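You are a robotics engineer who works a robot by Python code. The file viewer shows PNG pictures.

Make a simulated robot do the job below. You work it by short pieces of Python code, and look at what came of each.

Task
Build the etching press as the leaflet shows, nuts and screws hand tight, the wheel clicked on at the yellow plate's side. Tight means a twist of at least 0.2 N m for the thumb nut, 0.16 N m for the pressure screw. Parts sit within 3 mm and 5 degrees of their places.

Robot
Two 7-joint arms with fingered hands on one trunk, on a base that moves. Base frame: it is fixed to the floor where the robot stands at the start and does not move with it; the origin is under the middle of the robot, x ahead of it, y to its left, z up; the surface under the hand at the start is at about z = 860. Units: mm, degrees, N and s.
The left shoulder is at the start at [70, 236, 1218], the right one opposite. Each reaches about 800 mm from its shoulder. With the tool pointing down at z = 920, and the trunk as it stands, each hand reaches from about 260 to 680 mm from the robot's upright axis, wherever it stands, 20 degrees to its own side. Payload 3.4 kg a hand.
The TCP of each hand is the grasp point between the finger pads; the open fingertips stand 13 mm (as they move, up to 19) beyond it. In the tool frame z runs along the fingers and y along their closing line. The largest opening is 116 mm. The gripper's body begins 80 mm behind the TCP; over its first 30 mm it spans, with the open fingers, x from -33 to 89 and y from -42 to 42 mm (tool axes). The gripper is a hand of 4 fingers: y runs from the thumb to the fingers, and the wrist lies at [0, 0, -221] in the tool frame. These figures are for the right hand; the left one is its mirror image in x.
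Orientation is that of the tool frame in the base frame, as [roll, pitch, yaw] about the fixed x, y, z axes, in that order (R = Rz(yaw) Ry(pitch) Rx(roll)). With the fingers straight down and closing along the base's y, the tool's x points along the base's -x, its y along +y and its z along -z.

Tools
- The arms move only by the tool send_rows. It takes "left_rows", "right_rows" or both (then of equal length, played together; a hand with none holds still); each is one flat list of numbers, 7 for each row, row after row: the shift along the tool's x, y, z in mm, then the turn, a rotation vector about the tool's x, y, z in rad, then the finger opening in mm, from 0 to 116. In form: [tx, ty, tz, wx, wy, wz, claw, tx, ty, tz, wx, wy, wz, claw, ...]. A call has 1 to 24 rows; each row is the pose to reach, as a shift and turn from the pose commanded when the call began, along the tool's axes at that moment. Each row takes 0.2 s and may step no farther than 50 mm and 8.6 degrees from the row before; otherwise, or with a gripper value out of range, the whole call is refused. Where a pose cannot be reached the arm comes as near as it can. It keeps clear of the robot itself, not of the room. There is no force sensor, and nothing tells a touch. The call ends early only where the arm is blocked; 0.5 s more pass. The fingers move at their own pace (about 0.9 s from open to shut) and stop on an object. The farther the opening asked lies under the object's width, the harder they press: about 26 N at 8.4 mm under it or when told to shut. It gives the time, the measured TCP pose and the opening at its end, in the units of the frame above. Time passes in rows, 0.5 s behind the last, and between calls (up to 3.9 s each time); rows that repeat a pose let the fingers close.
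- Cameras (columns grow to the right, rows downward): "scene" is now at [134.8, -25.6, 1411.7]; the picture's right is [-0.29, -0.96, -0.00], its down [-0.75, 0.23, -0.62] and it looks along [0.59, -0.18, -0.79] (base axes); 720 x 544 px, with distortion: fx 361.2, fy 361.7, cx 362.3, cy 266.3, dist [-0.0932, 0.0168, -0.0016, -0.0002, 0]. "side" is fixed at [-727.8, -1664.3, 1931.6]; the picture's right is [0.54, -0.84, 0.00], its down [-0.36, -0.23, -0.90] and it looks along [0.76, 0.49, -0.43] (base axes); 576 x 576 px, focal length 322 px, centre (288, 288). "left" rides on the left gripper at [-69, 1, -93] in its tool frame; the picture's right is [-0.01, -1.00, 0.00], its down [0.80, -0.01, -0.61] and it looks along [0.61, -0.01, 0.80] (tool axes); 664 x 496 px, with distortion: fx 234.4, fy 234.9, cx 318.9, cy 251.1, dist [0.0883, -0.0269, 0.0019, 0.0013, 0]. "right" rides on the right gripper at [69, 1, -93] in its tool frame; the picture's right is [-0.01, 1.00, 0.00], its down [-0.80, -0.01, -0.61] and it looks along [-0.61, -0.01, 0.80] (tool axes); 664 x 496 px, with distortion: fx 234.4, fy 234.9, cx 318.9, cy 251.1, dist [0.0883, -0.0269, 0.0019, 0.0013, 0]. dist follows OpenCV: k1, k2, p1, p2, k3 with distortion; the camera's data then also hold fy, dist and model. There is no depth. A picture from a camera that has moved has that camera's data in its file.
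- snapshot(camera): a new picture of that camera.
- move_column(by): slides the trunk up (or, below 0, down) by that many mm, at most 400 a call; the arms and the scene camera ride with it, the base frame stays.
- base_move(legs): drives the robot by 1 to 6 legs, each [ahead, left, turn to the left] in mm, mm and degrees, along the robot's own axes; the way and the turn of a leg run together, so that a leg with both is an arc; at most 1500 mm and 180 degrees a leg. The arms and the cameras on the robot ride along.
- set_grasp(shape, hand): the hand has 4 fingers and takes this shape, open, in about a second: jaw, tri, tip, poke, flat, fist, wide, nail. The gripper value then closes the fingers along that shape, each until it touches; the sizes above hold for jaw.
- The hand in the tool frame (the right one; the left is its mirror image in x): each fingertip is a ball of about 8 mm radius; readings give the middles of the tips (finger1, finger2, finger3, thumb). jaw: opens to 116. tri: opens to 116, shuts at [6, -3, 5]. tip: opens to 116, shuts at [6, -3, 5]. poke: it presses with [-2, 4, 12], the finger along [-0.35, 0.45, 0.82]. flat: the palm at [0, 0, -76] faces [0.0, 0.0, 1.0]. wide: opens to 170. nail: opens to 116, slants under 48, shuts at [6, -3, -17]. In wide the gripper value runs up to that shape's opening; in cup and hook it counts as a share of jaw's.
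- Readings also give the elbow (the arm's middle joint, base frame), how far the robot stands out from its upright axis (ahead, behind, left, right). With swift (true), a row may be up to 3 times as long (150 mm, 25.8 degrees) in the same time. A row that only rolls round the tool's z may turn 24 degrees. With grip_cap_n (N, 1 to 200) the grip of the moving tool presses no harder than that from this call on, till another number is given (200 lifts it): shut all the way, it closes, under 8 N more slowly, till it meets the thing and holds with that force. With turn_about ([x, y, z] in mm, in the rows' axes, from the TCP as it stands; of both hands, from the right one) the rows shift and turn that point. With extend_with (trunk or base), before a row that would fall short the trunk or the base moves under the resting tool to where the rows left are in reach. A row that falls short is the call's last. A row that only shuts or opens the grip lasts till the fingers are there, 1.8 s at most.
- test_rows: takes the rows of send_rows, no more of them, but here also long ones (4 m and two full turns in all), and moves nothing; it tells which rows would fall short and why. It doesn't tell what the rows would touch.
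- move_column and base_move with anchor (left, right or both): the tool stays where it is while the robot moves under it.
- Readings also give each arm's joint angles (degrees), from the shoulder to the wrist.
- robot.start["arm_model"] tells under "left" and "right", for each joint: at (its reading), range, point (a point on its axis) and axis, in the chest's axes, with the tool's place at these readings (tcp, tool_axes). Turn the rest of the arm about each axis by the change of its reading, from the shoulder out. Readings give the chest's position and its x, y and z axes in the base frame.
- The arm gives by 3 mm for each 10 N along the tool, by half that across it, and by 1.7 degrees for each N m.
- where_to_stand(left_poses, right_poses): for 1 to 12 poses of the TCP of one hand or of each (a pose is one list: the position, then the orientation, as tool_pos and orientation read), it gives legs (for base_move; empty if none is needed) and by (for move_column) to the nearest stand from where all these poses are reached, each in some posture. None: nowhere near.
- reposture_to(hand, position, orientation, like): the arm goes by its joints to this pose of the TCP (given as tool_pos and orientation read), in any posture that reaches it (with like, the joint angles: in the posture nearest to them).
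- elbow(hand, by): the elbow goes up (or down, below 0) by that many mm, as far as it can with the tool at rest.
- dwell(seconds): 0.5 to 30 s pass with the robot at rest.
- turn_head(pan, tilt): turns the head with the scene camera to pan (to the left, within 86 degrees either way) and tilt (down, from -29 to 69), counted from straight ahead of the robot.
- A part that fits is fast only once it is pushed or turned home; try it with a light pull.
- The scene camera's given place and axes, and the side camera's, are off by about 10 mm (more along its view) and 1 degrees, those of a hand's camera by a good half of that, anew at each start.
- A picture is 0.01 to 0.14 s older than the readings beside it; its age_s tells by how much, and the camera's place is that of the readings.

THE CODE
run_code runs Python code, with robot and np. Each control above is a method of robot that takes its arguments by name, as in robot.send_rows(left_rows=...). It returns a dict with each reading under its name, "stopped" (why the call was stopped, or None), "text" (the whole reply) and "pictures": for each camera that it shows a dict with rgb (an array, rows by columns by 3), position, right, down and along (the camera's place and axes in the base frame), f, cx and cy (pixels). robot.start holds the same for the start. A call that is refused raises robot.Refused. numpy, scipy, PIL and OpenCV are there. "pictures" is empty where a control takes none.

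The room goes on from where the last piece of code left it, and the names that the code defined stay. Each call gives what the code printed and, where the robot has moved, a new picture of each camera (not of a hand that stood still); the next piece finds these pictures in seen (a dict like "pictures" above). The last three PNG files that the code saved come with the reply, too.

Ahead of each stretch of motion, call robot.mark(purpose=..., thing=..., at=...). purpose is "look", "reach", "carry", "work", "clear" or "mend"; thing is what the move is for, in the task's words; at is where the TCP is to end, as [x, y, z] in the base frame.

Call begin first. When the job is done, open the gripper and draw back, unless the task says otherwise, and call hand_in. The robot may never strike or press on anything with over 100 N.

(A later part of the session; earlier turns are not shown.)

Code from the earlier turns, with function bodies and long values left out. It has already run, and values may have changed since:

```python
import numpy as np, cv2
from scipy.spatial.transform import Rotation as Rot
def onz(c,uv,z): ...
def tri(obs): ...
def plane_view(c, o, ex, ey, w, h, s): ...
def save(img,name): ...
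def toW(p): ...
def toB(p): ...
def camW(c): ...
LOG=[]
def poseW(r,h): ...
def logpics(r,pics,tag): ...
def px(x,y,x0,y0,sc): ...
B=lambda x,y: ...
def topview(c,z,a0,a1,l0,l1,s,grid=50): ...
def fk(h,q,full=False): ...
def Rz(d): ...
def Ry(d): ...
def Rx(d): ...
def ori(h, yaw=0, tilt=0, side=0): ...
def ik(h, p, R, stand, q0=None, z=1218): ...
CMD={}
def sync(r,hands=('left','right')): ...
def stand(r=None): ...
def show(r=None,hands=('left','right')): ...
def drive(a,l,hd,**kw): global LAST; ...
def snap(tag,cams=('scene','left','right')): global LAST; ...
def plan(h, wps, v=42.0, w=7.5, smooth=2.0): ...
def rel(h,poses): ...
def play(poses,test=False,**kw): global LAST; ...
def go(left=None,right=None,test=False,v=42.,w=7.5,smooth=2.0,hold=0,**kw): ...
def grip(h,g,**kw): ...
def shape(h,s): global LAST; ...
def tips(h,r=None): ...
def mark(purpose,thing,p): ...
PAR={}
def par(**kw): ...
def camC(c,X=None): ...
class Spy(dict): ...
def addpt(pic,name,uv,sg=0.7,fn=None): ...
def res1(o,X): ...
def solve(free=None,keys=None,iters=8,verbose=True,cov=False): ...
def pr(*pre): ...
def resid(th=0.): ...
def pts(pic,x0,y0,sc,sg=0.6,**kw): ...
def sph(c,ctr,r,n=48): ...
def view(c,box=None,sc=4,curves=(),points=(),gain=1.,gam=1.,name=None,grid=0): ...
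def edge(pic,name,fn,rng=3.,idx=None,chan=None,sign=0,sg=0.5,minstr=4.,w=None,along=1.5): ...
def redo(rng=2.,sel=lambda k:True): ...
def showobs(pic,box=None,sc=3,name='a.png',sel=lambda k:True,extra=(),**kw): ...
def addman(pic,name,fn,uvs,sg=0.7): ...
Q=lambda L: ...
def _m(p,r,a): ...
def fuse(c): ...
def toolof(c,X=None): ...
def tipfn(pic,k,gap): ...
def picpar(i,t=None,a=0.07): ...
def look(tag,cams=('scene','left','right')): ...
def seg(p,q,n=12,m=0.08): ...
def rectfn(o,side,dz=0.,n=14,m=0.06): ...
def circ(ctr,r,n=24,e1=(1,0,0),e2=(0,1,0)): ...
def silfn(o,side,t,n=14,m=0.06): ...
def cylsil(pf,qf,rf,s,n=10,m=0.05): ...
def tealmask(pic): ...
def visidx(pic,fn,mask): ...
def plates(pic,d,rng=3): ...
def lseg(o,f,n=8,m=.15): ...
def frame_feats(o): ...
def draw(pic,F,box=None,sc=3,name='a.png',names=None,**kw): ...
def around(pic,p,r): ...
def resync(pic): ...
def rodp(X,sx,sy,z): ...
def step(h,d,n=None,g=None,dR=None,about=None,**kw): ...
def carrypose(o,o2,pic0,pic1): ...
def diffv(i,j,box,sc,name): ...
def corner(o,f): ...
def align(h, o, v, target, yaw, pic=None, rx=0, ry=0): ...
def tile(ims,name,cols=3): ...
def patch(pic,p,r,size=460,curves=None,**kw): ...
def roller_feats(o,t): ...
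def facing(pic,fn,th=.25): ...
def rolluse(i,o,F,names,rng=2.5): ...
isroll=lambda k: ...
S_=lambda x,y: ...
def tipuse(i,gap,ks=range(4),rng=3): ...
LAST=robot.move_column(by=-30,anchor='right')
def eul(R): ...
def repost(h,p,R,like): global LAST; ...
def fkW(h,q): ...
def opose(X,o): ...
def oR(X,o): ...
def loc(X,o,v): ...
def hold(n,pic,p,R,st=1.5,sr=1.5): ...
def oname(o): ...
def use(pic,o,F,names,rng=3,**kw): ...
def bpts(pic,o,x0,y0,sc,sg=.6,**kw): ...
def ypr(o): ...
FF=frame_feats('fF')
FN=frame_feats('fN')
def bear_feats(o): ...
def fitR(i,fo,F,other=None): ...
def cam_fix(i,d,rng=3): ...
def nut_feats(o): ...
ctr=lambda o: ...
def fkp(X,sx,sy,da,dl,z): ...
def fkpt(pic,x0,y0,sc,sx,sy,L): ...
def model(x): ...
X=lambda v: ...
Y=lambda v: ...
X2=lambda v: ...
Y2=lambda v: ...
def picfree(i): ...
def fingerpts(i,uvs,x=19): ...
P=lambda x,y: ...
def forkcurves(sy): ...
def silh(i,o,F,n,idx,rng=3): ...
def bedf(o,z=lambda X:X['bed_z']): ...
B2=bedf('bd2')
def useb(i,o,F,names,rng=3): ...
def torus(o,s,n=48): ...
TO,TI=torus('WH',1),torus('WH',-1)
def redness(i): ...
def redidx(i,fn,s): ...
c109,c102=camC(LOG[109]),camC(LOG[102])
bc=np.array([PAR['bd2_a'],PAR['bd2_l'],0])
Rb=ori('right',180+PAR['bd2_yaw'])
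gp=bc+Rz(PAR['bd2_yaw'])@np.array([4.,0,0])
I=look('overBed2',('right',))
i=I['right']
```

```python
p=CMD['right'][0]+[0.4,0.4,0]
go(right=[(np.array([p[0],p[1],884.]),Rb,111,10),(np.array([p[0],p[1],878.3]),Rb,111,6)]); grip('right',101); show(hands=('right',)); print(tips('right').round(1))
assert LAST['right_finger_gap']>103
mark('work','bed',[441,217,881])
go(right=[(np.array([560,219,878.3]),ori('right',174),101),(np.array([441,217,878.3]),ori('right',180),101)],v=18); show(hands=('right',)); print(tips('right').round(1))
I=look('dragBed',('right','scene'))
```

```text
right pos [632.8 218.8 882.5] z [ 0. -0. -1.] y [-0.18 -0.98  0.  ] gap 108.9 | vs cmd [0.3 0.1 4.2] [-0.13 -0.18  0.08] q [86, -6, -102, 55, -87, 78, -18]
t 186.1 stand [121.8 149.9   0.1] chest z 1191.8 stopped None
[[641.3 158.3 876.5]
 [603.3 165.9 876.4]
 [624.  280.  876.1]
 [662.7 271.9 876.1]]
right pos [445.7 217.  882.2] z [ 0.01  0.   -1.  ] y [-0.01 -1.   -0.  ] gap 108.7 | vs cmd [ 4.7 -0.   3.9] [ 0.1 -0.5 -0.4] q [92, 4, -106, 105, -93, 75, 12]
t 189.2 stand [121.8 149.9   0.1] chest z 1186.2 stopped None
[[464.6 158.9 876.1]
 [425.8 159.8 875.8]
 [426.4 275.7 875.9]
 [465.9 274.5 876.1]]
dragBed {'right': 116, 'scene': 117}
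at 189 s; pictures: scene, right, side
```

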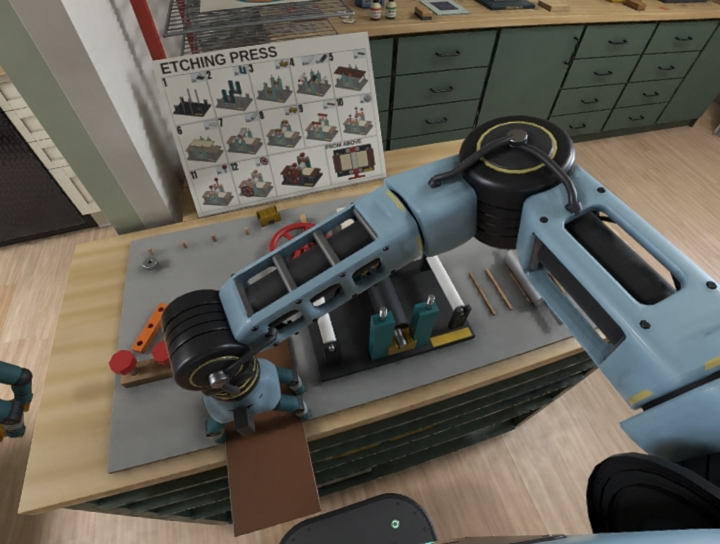

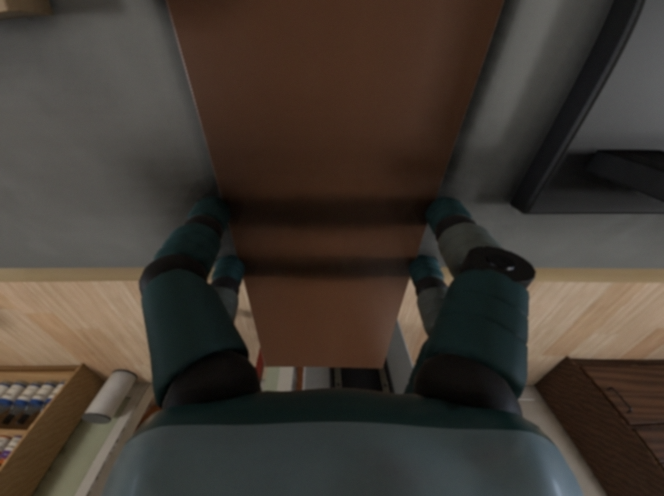

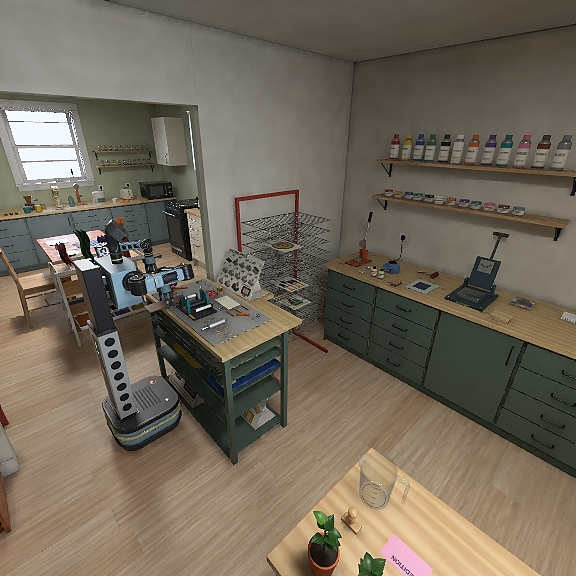

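```python
R0=CMD['right'][1]
mark('reach','bed',[368,217,875.5])
play({'right':[(np.array([444.,217,879.5]),R0,116)]*1})
go(right=[(np.array([443,217,889.]),R0,116,10),(np.array([372,217,889.]),R0,116,28),(np.array([367.5,217,883.]),R0,116,10)]); show(hands=('right',)); print(tips('right').round(1))
I=look('overBed3',('right',)); i=I['right']
par(bd3_a=(441,5),bd3_l=(217,3),bd3_yaw=(0,2)); B3=bedf('bd3')
for it in range(3):
    useb(i,'bd3',B3,'LRN',4 if it==0 else 2); plates(i,dict(mat='N')); solve(free=lambda k:k.startswith(('p%d_'%i,'bd3_')),verbose=it==2)
pr('bd3'); print(toolof(LOG[i]))
showobs(i,None,1.5,'a.png',gam=.7)
```

```text
right pos [368.1 216.2 881.8] z [ 0. -0. -1.] y [ 0. -1.  0.] gap 115.9 | vs cmd [ 0.6 -0.8 -1.2] [-0.1 -0.1  0.1] q [92, 0, -106, 116, -96, 75, 26]
t 191.8 stand [121.8 149.9   0.1] chest z 1187.4 stopped None
[[386.8 150.7 876.3]
 [349.2 150.7 876.9]
 [348.8 282.8 876.8]
 [385.6 282.3 877.4]]
overBed3 {'right': 118}
rms px 0.495 n 9
bd3 a=441.53(0.45) l=217.32(0.58) yaw=-0.30(0.15)
(array([367.22, 216.4 , 882.41]), array([[ 1., -0.,  0.],
       [-0., -1., -0.],
       [ 0.,  0., -1.]]))
a.png pic 118 x0,y0,sc 0 0 1.5
at 192 s; pictures: scene, right, side, a.png
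```

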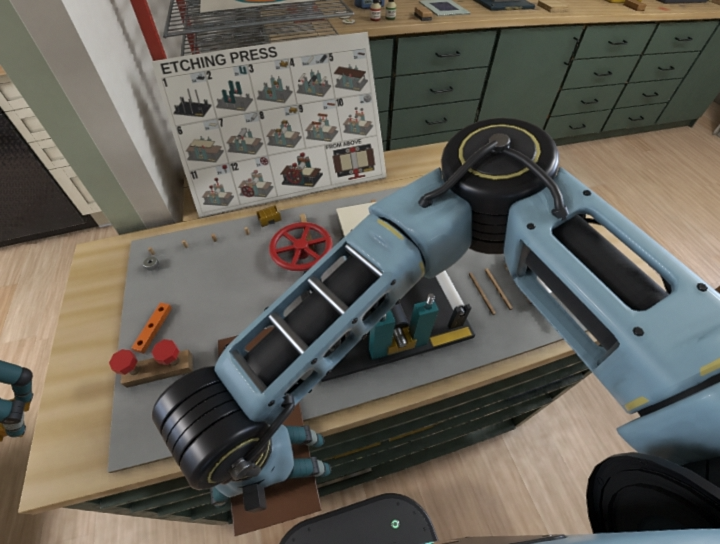

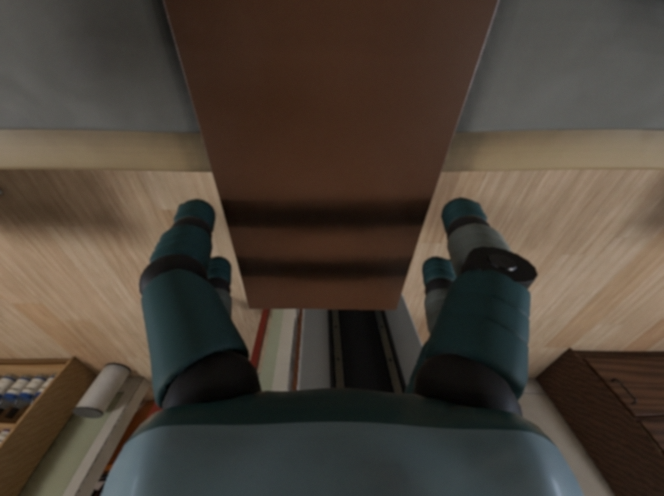

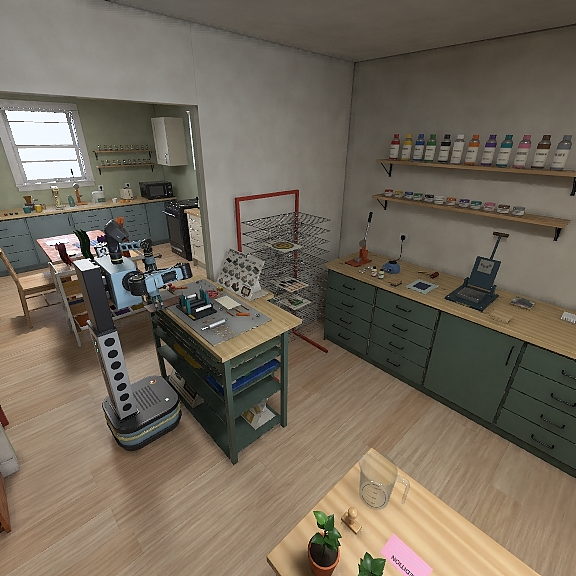

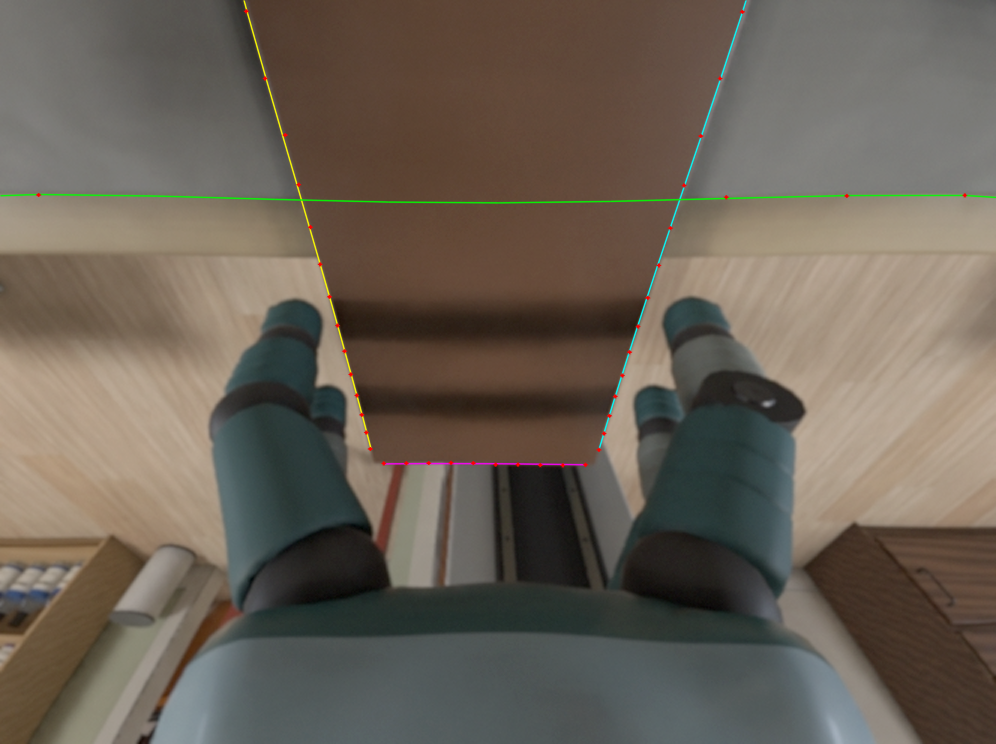

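```python
p0=toolof(LOG[118])[0]; Rb=ori('right',179.7)
tg=np.array([369.,217.6,875.2]); p=CMD['right'][0]+tg-p0
go(right=[(p,Rb,111,8)]); grip('right',92); show(hands=('right',)); print(tips('right').round(1))
i0=look('gripBed3',('right',))['right']
assert LAST['right_finger_gap']>102
mark('carry','bed',[549.2,142,938])
step('right',[0,0,12],v=4); show(hands=('right',)); print(tips('right').round(1))
I=look('liftBed3',('right','scene')); i=I['right']
tile([view(j,(120,0,540,340),2,gam=.7) for j in (i0,i)],'a.png',2)
```

```text
right pos [370.  217.8 875.9] z [-0. -0. -1.] y [-0. -1.  0.] gap 101.0 | vs cmd [ 0.7 -0.4  0.1] [-0.   0.   0.2] q [91, 0, -107, 115, -97, 75, 26]
t 194.6 stand [121.8 149.9   0.1] chest z 1187.4 stopped None
[[388.3 157.8 870.9]
 [351.  159.3 870.6]
 [351.6 275.7 870.6]
 [388.4 274.6 870.3]]
gripBed3 {'right': 119}
Traceback (most recent call last):
  File "code135", line 5, in <module>
    assert LAST['right_finger_gap']>102
           ^^^^^^^^^^^^^^^^^^^^^^^^^^^^
AssertionError
at 195 s; pictures: scene, right, side
```

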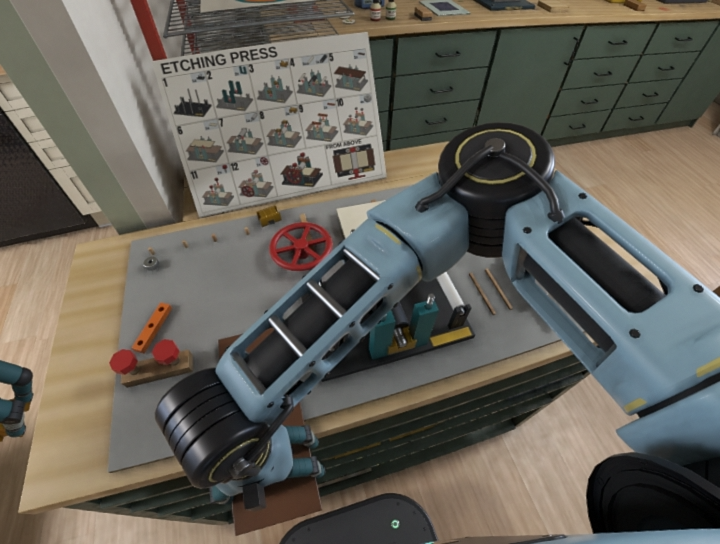

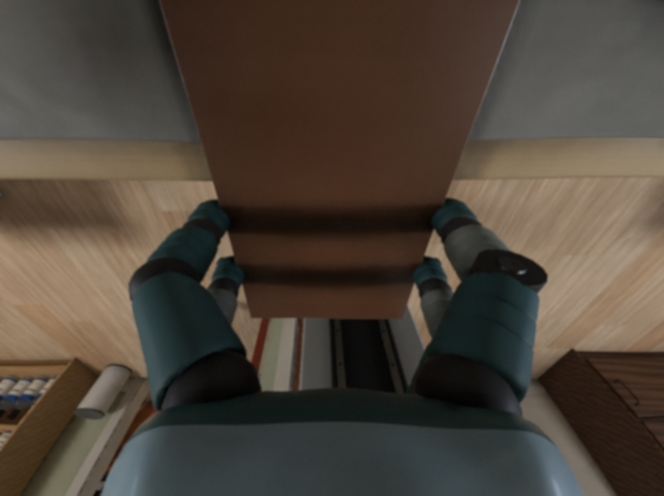

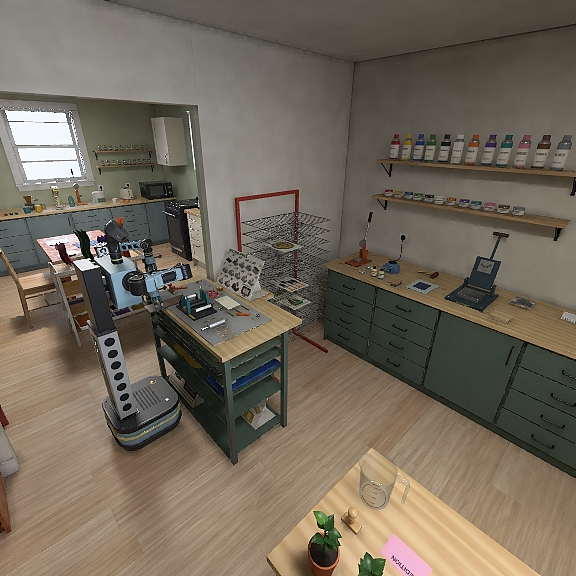

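```python
i0=119
mark('carry','bed',[549.2,142,938])
step('right',[0,0,12],v=4); show(hands=('right',)); print(tips('right').round(1))
I=look('liftBed3',('right','scene')); i=I['right']
tile([view(j,(120,0,540,340),2,gam=.7) for j in (i0,i)],'a.png',2)
```

```text
right pos [369.8 217.7 887.5] z [-0.  0. -1.] y [-0.01 -1.   -0.  ] gap 101.0 | vs cmd [ 0.5 -0.5 -0.3] [ 0.2  0.1 -0.2] q [92, 0, -105, 116, -95, 75, 26]
t 196.1 stand [121.8 149.9   0.1] chest z 1187.4 stopped None
[[387.7 157.7 882.3]
 [350.4 159.4 882. ]
 [351.8 275.8 882.4]
 [388.6 274.5 882.1]]
liftBed3 {'right': 120, 'scene': 121}
at 196 s; pictures: scene, right, side, a.png
```

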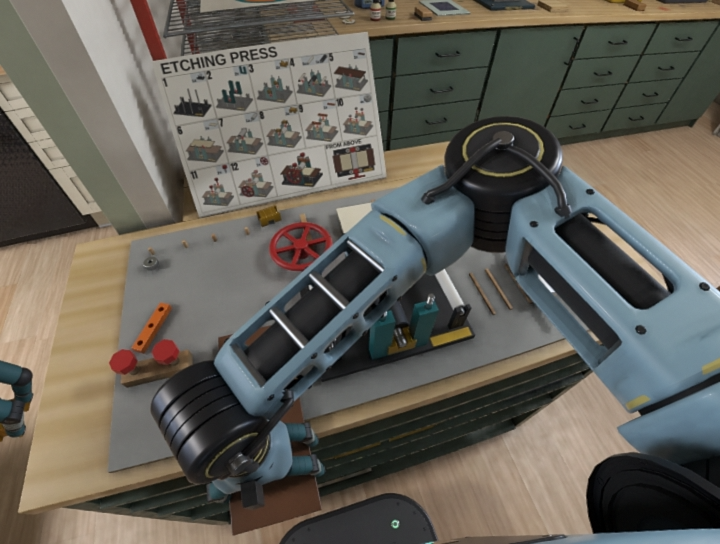

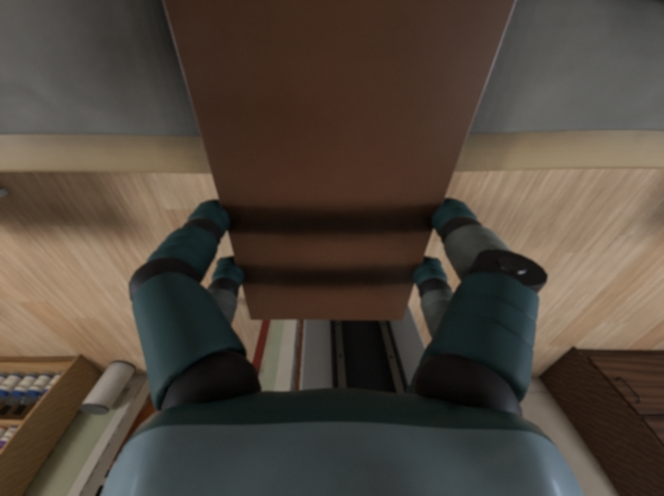

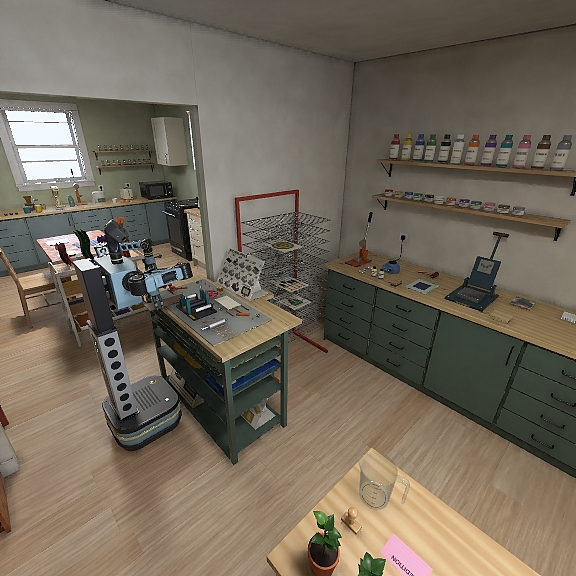

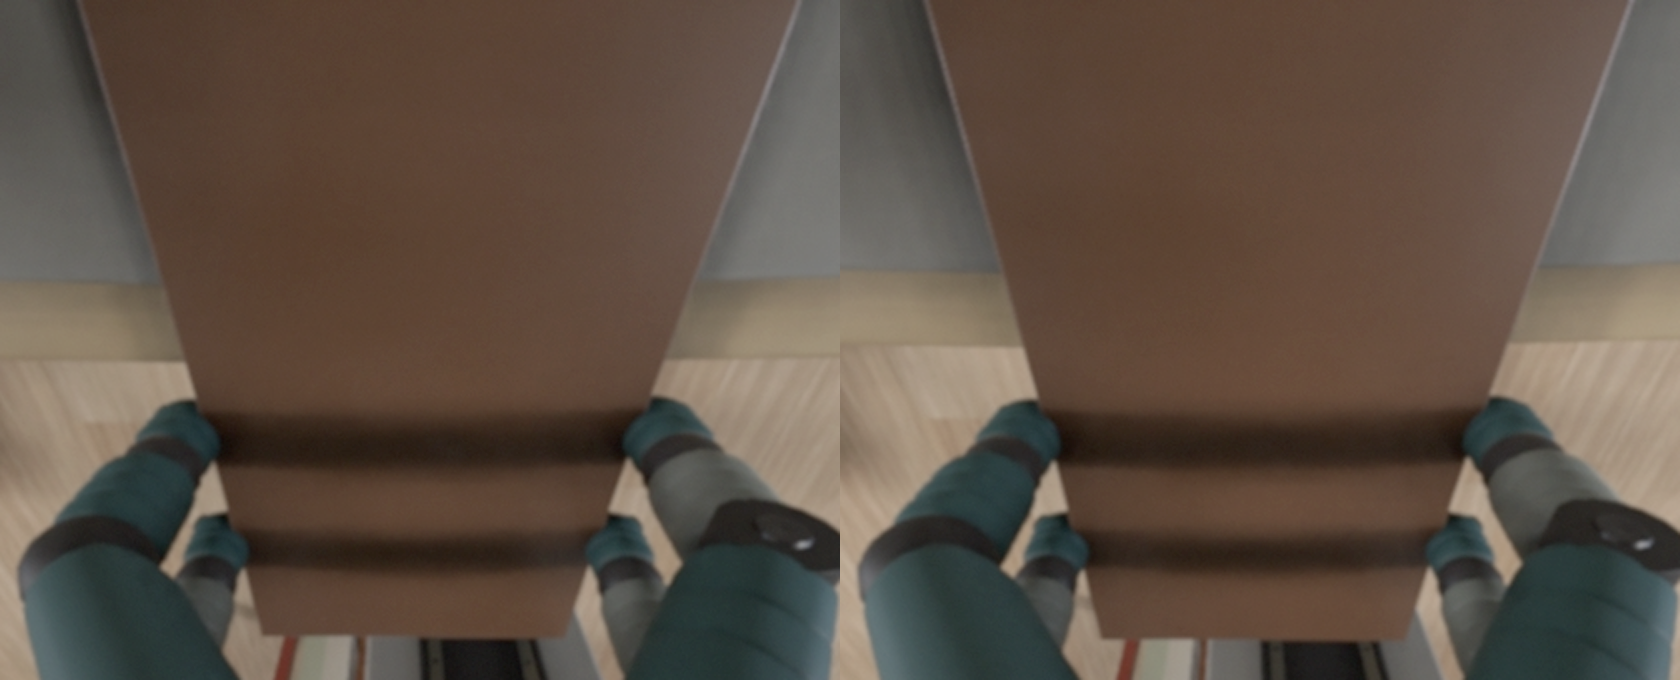

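```python
def bedh(o):
    def P(X,x,y): return loc(X,o,[x*X['bed_A']/2,y*X['bed_L']/2,0])
    mk=lambda a,b,n:(lambda X,c:np.array([P(X,*(np.array(a)+(np.array(b)-np.array(a))*t)) for t in np.linspace(.02,.98,n)]))
    return dict(L=mk((-1,1),(1,1),40),R=mk((-1,-1),(1,-1),40),N=mk((-1,1),(-1,-1),10),F=mk((1,1),(1,-1),10))
def fitbed(n,i,p,R):
    hold(n,i,p,R,3,3); F=bedh((n,i))
    for it in range(3):
        useb(i,n,F,'LRN',4 if it==0 else 2); solve(free=lambda k:k.startswith(n+'_'),verbose=it==2)
    pr(n); print('centre',loc(PAR,(n,i),[0,0,0]).round(1),'ypr',ypr((n,i)),'ends z',loc(PAR,(n,i),[-135,0,0])[2].round(1),loc(PAR,(n,i),[135,0,0])[2].round(1)); return F
fitbed('g7',119,np.array([441.5,217.3,873.7]),Rz(-.3))
fitbed('g8',120,np.array([441.5,217.3,884.]),Rz(-.3))
showobs(120,(120,0,540,340),2,'a.png',gam=.7)
```

```text
rms px 0.537 n 6
g7 a=72.62(0.77) l=1.08(0.27) z=1.57(0.25) yaw=-0.12(0.14) ry=-0.19(0.26) rx=-0.45(0.46)
centre [442.7 216.3 874.4] ypr [-0.42 -0.19 -0.45] ends z 874.0 874.9
rms px 0.573 n 6
g8 a=72.66(0.74) l=1.21(0.26) z=3.30(0.26) yaw=-0.42(0.14) ry=1.24(0.26) rx=0.05(0.44)
centre [442.4 215.  883.1] ypr [-0.72  1.24  0.05] ends z 886.0 880.2
a.png pic 120 x0,y0,sc 120 0 2
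at 196 s; pictures: a.png
```

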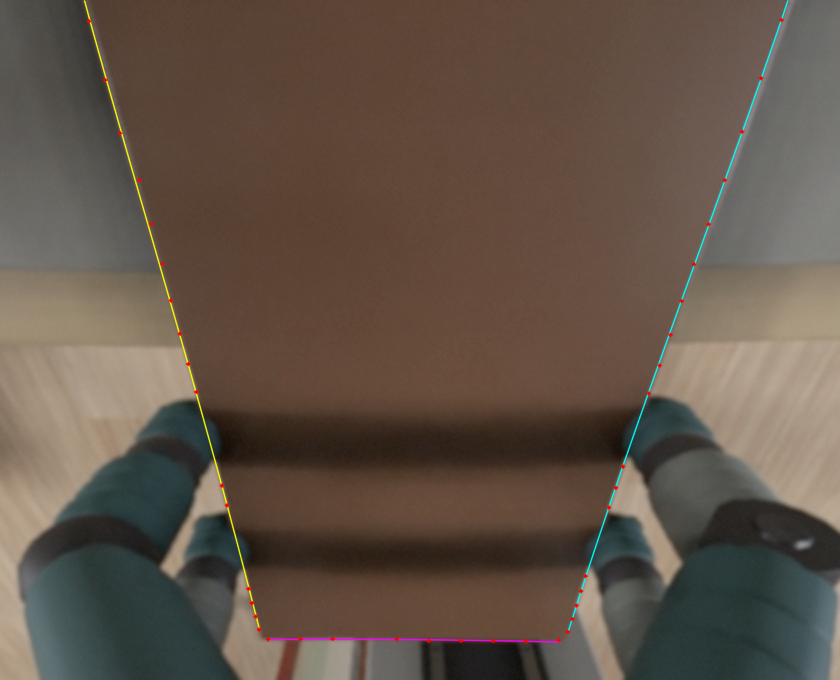

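```python
go(right=[(CMD['right'][0]+[8,0,25],Rb,92)],v=10); show(hands=('right',))
I=look('liftBed4',('right',)); i=I['right']
p,R=toolof(LOG[i]); fitbed('g9',i,loc(PAR,('g8',i),[0,0,0]),oR(PAR,('g8',i)));
```

```text
right pos [378.2 217.2 912.5] z [-0.  0. -1.] y [-0.01 -1.   -0.  ] gap 101.0 | vs cmd [ 0.9 -1.  -0.3] [ 0.1  0.1 -0.2] q [94, 2, -102, 116, -92, 78, 24]
t 197.5 stand [121.8 149.9   0.1] chest z 1187.4 stopped None
liftBed4 {'right': 122}
rms px 0.364 n 6
g9 a=73.35(0.74) l=1.63(0.25) z=3.89(0.25) yaw=-0.25(0.13) ry=0.49(0.27) rx=0.16(0.44)
centre [450.8 214.3 908. ] ypr [-0.95  1.77  0.12] ends z 912.2 903.9
at 198 s; pictures: scene, right, side
```

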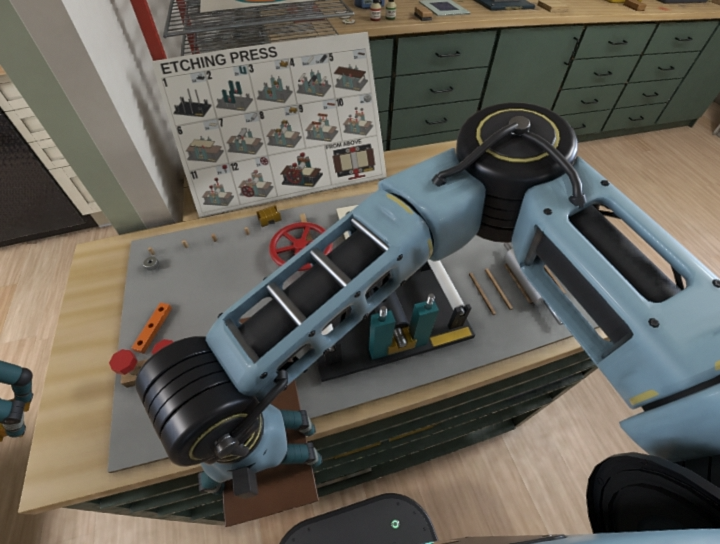

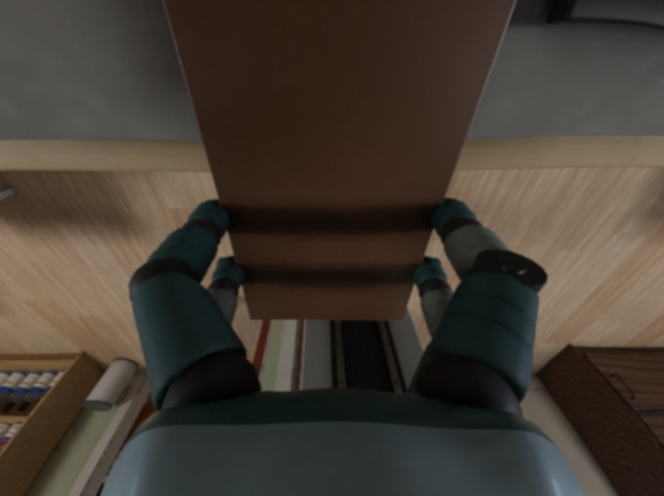

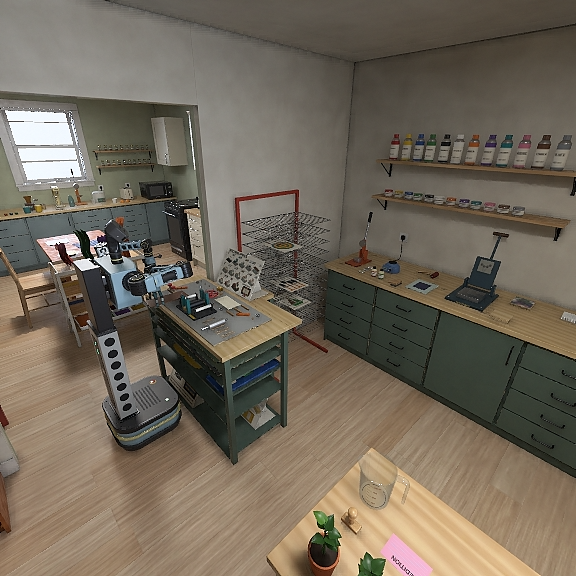

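```python
print(tri([(c109,px(950,345,0,0,5)),(c102,px(572,497,130,160,6))]),tri([(c109,px(1040,290,0,0,5)),(c102,px(650,468,130,160,6))]))
def heldT(n,i):
    p,R=toolof(LOG[i]); return R.T@(loc(PAR,(n,i),[0,0,0])-p), R.T@oR(PAR,(n,i))
def handfor(T,pb,Rb_):
    t,Rt=T; R=Rb_@Rt.T; return np.array(pb,float)-R@t, R
def droop(T,deg):
    t,Rt=T; ax=Rt[:,1]; D=Rot.from_rotvec(ax*np.radians(deg)).as_matrix(); piv=np.array([-5,0,4.])
    return piv+D@(t-piv), D@Rt
T=heldT('g9',122); print(T[0])
W=[((470,214,945),-8,.3),((474,231,957),-45,.6),((510,219,957),-70,.9),((549.8,197,954),-90.2,1.1)]
wp=[handfor(droop(T,d),p,Rz(y))+(92,) for p,y,d in W]
for w in wp: print(w[0].round(1),w[1][:,2].round(3))
go(right=wp,test=True)
```

```text
(array([533.95, 330.76, 927.97]), [array([-0.7, -0.1]), array([ 0.5, -0.1])]) (array([538.68, 319.15, 927.29]), [array([-0.1, -0. ]), array([ 0.1, -0. ])])
[73.35  1.63  3.89]
[397.4 225.3 946.8] [ 0.03 -0.01 -1.  ]
[422.8 283.7 958.9] [ 0.03 -0.03 -1.  ]
[485.8 288.4 958.9] [ 0.01 -0.04 -1.  ]
[551.1 270.5 955.9] [-0.   -0.05 -1.  ]
every row is in reach
right fingertips at the last pose, as now bent (base frame): [[537.0, 124.0, 952.0], [547.0, 161.0, 950.0], [660.0, 133.0, 951.0], [651.0, 97.0, 952.0]]
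at 198 s; pictures: scene, side
```

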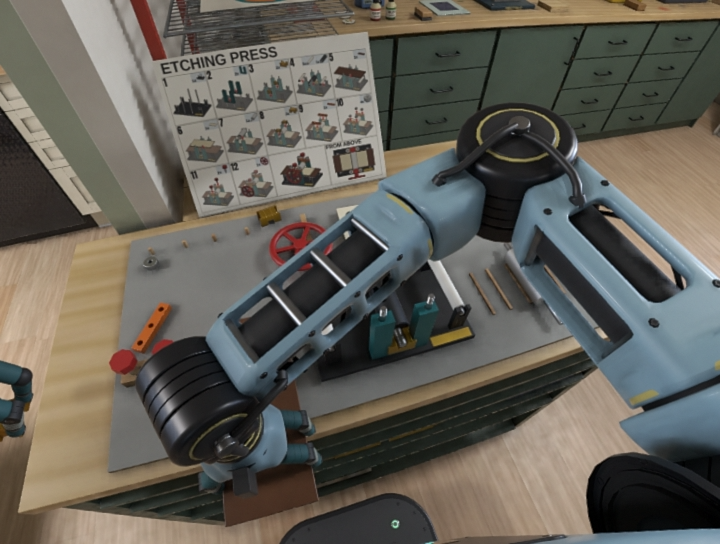

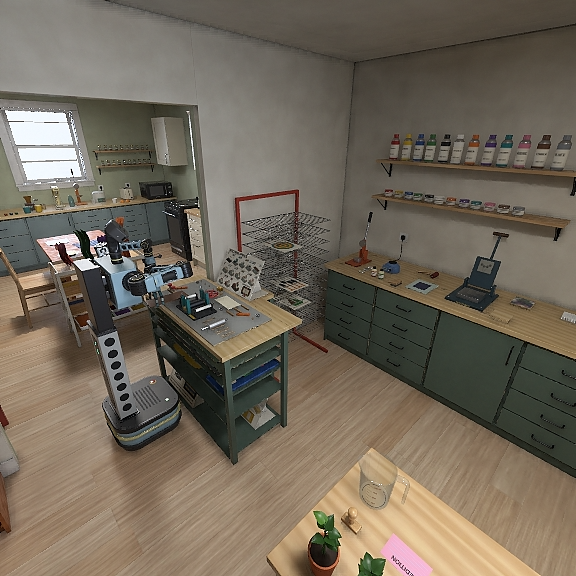

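```python
go(right=wp,v=30,w=7); show(hands=('right',))
I=look('hoverBed',('right','scene')); i=I['right']
Tp=droop(T,1.1); p,R=toolof(LOG[i])
GB=fitbed('g10',i,p+R@Tp[0],R@Tp[1])
print([loc(PAR,('g10',i),[135.7,s*53.2,0]).round(1) for s in (1,-1)])
draw(I['scene'],GB,(150,200,480,420),4,'a.png',gam=.8); showobs(i,(100,0,560,350),2,'b.png',gam=.7)
```

```text
right pos [552.  270.5 955.4] z [ 0.   -0.04 -1.  ] y [-1.   -0.01 -0.  ] gap 101.0 | vs cmd [ 0.9 -0.1 -0.5] [ 0.23 -0.14  0.15] q [96, -10, -98, 69, -82, 86, 78]
t 201.2 stand [121.8 149.9   0.1] chest z 1186.5 stopped None
hoverBed {'right': 123, 'scene': 124}
rms px 0.353 n 6
g10 a=72.77(0.72) l=1.73(0.25) z=3.60(0.23) yaw=-0.03(0.13) ry=-1.21(0.24) rx=0.42(0.45)
centre [550.3 197.3 955.1] ypr [-90.14  -1.03   0.55] ends z 952.6 957.5
[array([603.2,  61.5, 958. ]), array([496.8,  61.8, 957. ])]
a.png pic 124 x0,y0,sc 150 200 4
b.png pic 123 x0,y0,sc 100 0 2
at 201 s; pictures: scene, right, side, a.png, b.png
```

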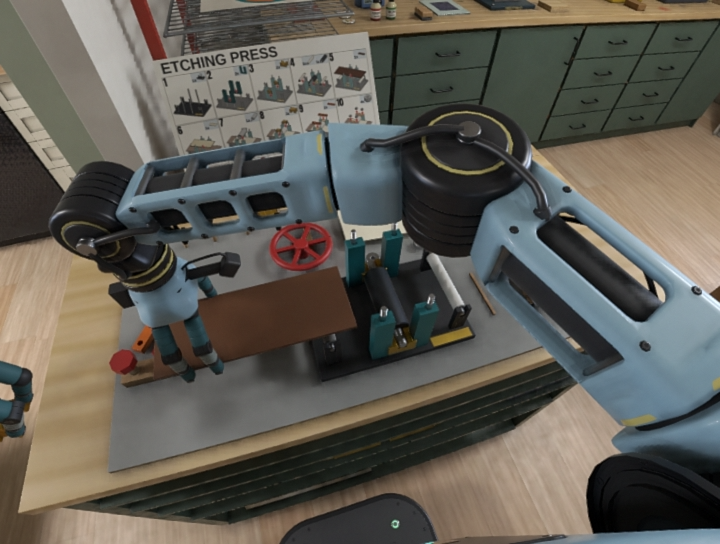

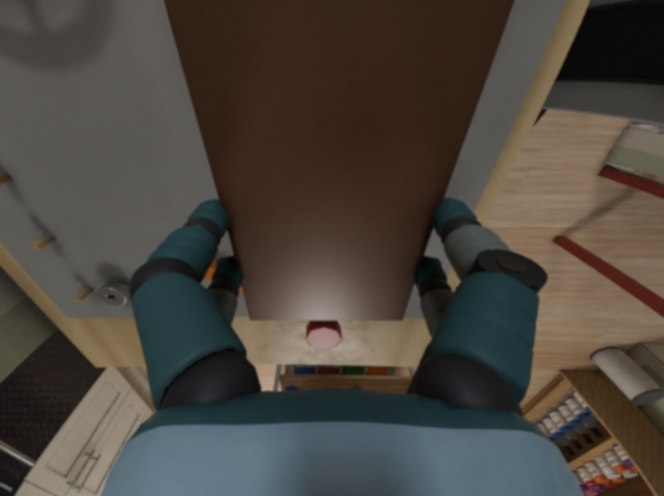

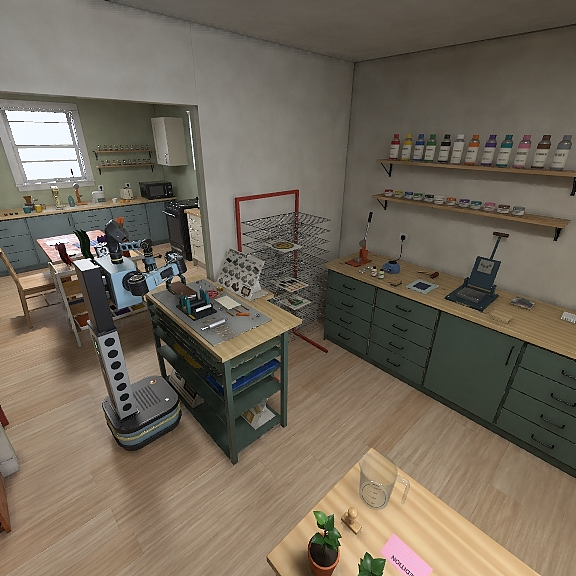

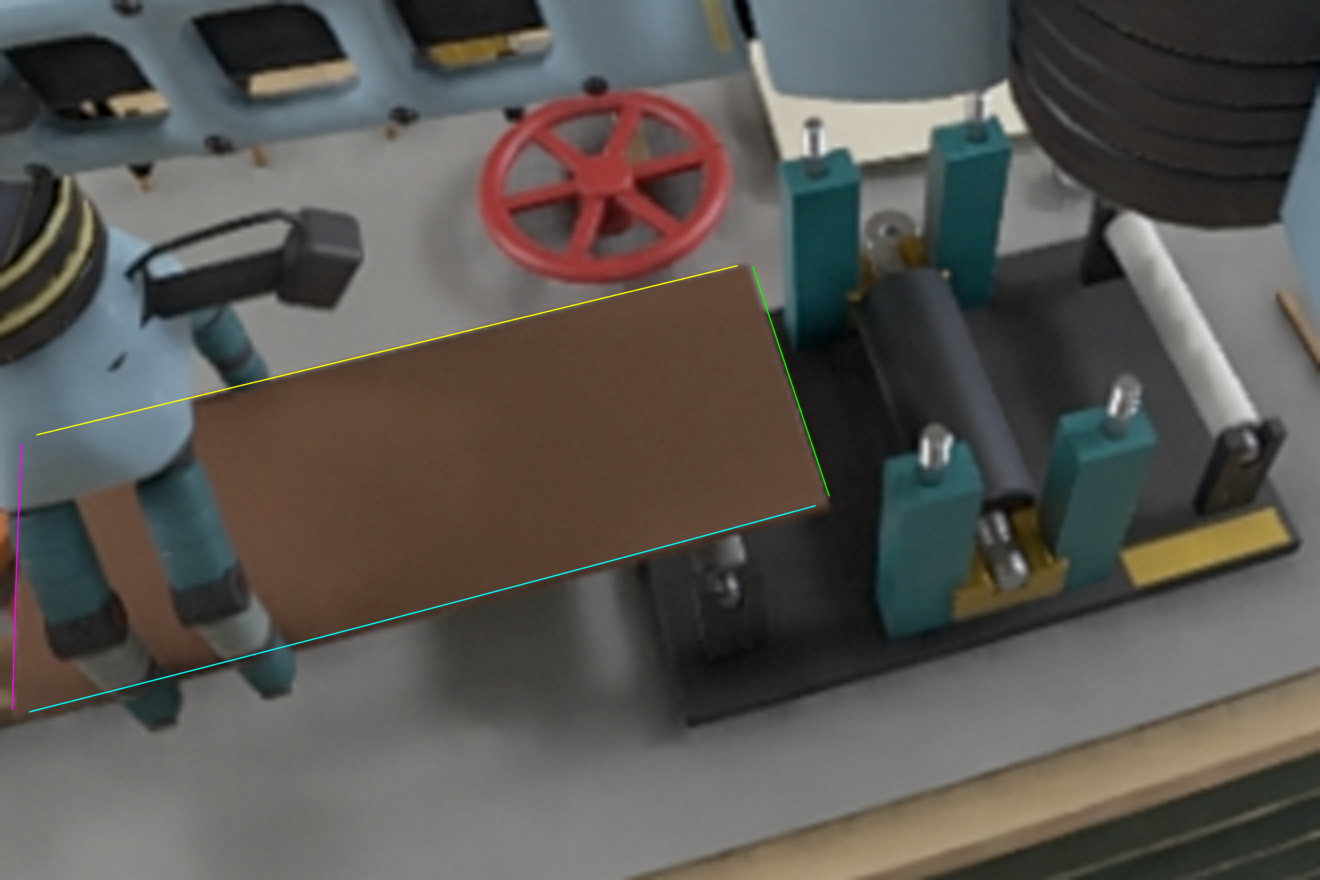

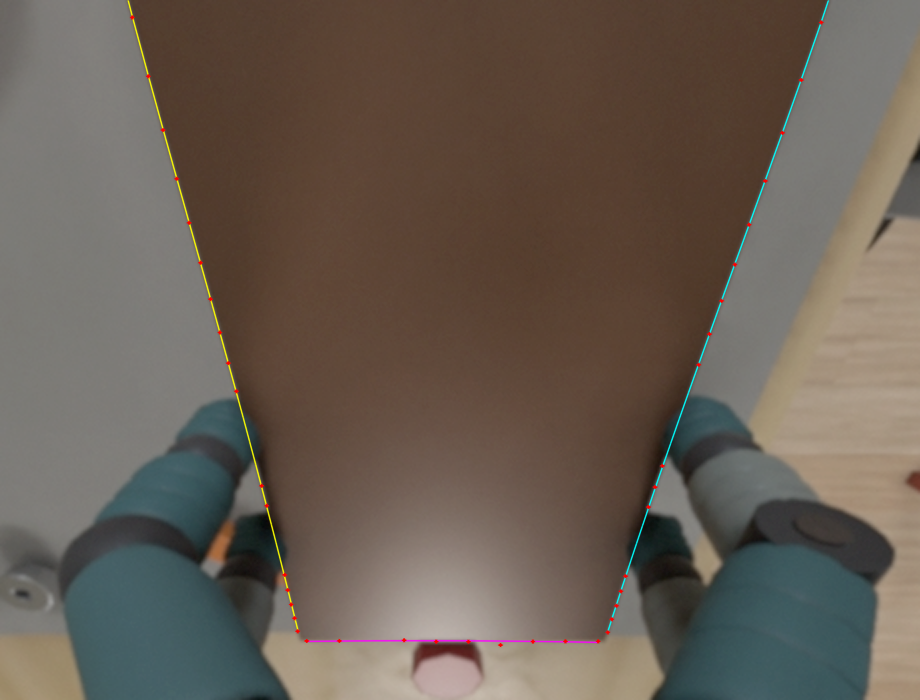

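```python
T=heldT('g10',123); pc,Rc=toolof(LOG[123])
def cmdfor(h,i,p,R):
    # command that brings the true tool (as fitted in picture i) to p,R
    pt,Rt=toolof(LOG[i]); pc,Rc=LOG[i]['cmd'][h][:2]
    return np.array(p)+(pc-pt), R@Rt.T@Rc
wp=[cmdfor('right',123,*handfor(T,p,Rz(-90.2)@Ry(y)))+(92,v) for p,y,v in [((549.5,150,952),-.5,25),((549.3,74,947),-.2,25),((549.3,70.5,944),0,8),((549.3,70.5,937.3),0,5)]]
for w in wp: print(w[0].round(1))
go(right=wp); show(hands=('right',)); print(tips('right').round(1))
I=look('inBed',('right','scene')); i=I['right']
p,R=toolof(LOG[i]); GB=fitbed('g11',i,p+R@T[0],R@T[1])
draw(I['scene'],GB,(200,220,480,400),4,'a.png',gam=.8); view(i,(100,0,560,350),2,gam=.7,name='b.png')
```

```text
[550.4 223.2 953.5]
[550.2 147.2 948.9]
[550.2 143.7 946.1]
[550.2 143.7 939.4]
right pos [547.9 142.6 940. ] z [-0.01 -0.03 -1.  ] y [-1.   -0.01  0.01] gap 100.9 | vs cmd [-2.3 -1.1  0.6] [-0.11  0.02  0.19] q [96, 17, -101, 97, -85, 82, 78]
t 203.5 stand [121.8 149.9   0.1] chest z 1186.0 stopped None
[[488.6 123.7 935.6]
 [489.2 160.9 934.7]
 [605.6 161.3 933.5]
 [604.8 124.5 934.4]]
inBed {'right': 125, 'scene': 126}
rms px 0.359 n 6
g11 a=72.73(0.73) l=1.57(0.26) z=2.65(0.24) yaw=0.13(0.13) ry=-0.62(0.25) rx=0.13(0.47)
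centre [547.8  69.5 939.4] ypr [-90.04  -0.92   0.01] ends z 937.2 941.6
a.png pic 126 x0,y0,sc 200 220 4
b.png pic 125 x0,y0,sc 100 0 2
at 204 s; pictures: scene, right, side, a.png, b.png
```

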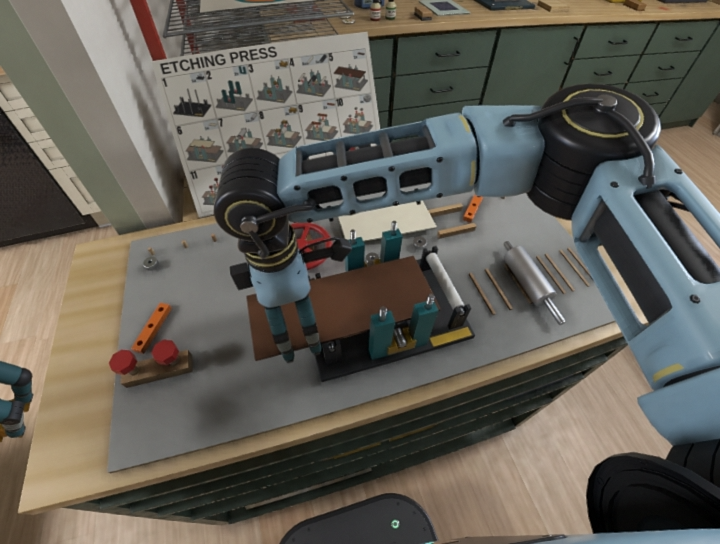

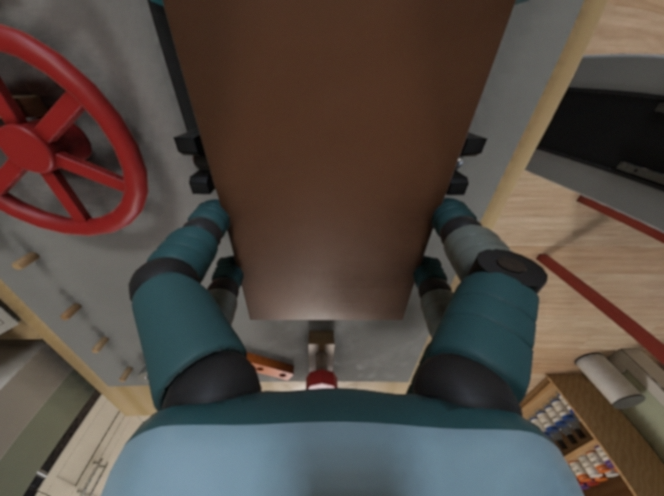

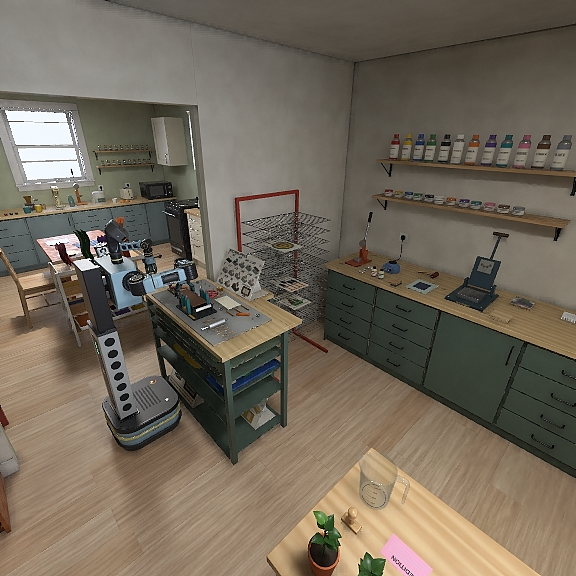

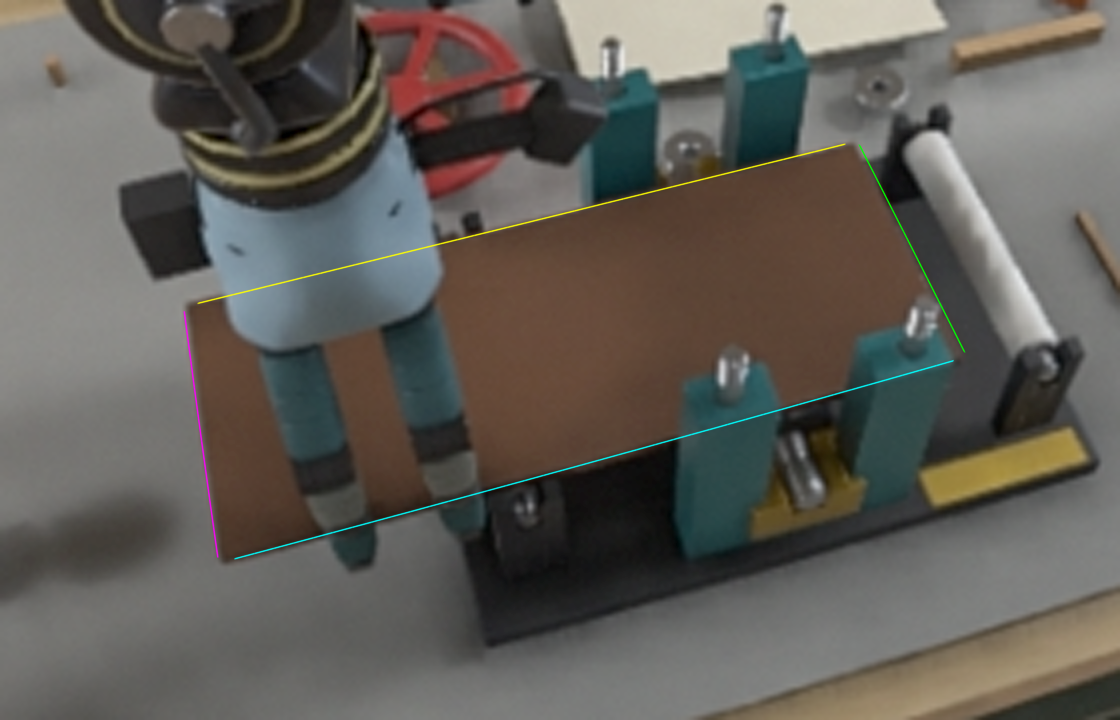

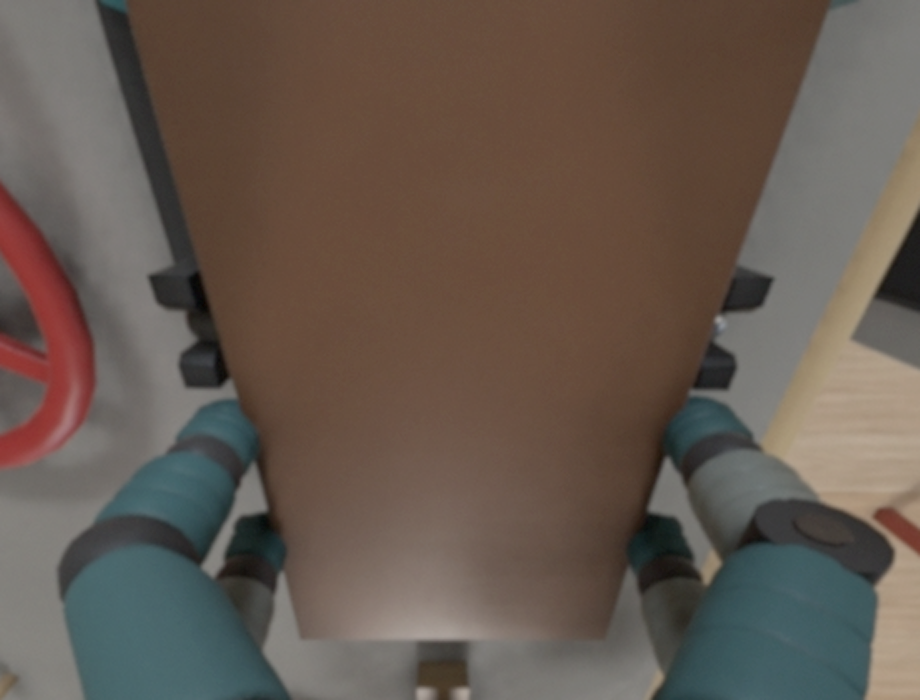

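```python
p,R,_=CMD['right']; R2=Rx(1.2)@Rz(-0.15)@R
print(R[:,2],R2[:,2])
go(right=[(p+[1.7,0,0.8],R2,92,3)]); grip('right',116)
mark('reach','bed',[549.4,232,940.5])
Rp=ori('right',89.8)
go(right=[(np.array([550.5,190,941.]),Rp,116,25),(np.array([550.3,240,941.]),Rp,116,25)]); show(hands=('right',)); print(tips('right').round(1))
I=look('relBed',('right','scene')); i=I['right']
par(bd4_a=(549.4,3),bd4_l=(69.5,5),bd4_z=(937.7,2),bd4_yaw=(-90.2,2)); B4=bedf('bd4')
for it in range(3):
    useb(i,'bd4',B4,'LRN',4 if it==0 else 2); useb(I['scene'],'bd4',B4,'FN',3 if it==0 else 2); plates(I['scene'],dict(mat='NLR',base='NR',yel='NFLR')); plates(i,dict(mat='N'))
    for n,fn in (('o',TO),('i',TI)): edge(i,'WH.'+n,fn,3,idx=redidx(i,fn,1),minstr=3)
    solve(free=lambda k:k.startswith(('p%d_'%i,'p%d_'%I['scene'],'bd4_')),verbose=it==2)
pr('bd4'); print(toolof(LOG[i])[0])
showobs(i,None,1.5,'a.png',gam=.7); showobs(I['scene'],(200,220,480,400),4,'b.png',gam=.8)
```

```text
[-0.01 -0.03 -1.  ] [-0.01 -0.01 -1.  ]
right pos [549.8 238.6 942.2] z [-0. -0. -1.] y [-1.  0.  0.] gap 115.5 | vs cmd [-0.5 -1.4  1.2] [-0.1  0.   0.1] q [94, -1, -99, 79, -84, 82, 80]
t 207.2 stand [121.8 149.9   0.1] chest z 1186.0 stopped None
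[[484.  219.7 938.5]
 [484.5 257.7 936.8]
 [615.6 257.3 936.3]
 [615.6 220.6 938.4]]
relBed {'right': 127, 'scene': 128}
rms px 0.634 n 16
bd4 a=550.22(0.41) l=69.84(0.27) z=938.65(0.29) yaw=-90.22(0.19)
[550.26 239.37 941.25]
a.png pic 127 x0,y0,sc 0 0 1.5
b.png pic 128 x0,y0,sc 200 220 4
at 207 s; pictures: scene, right, side, a.png, b.png
```

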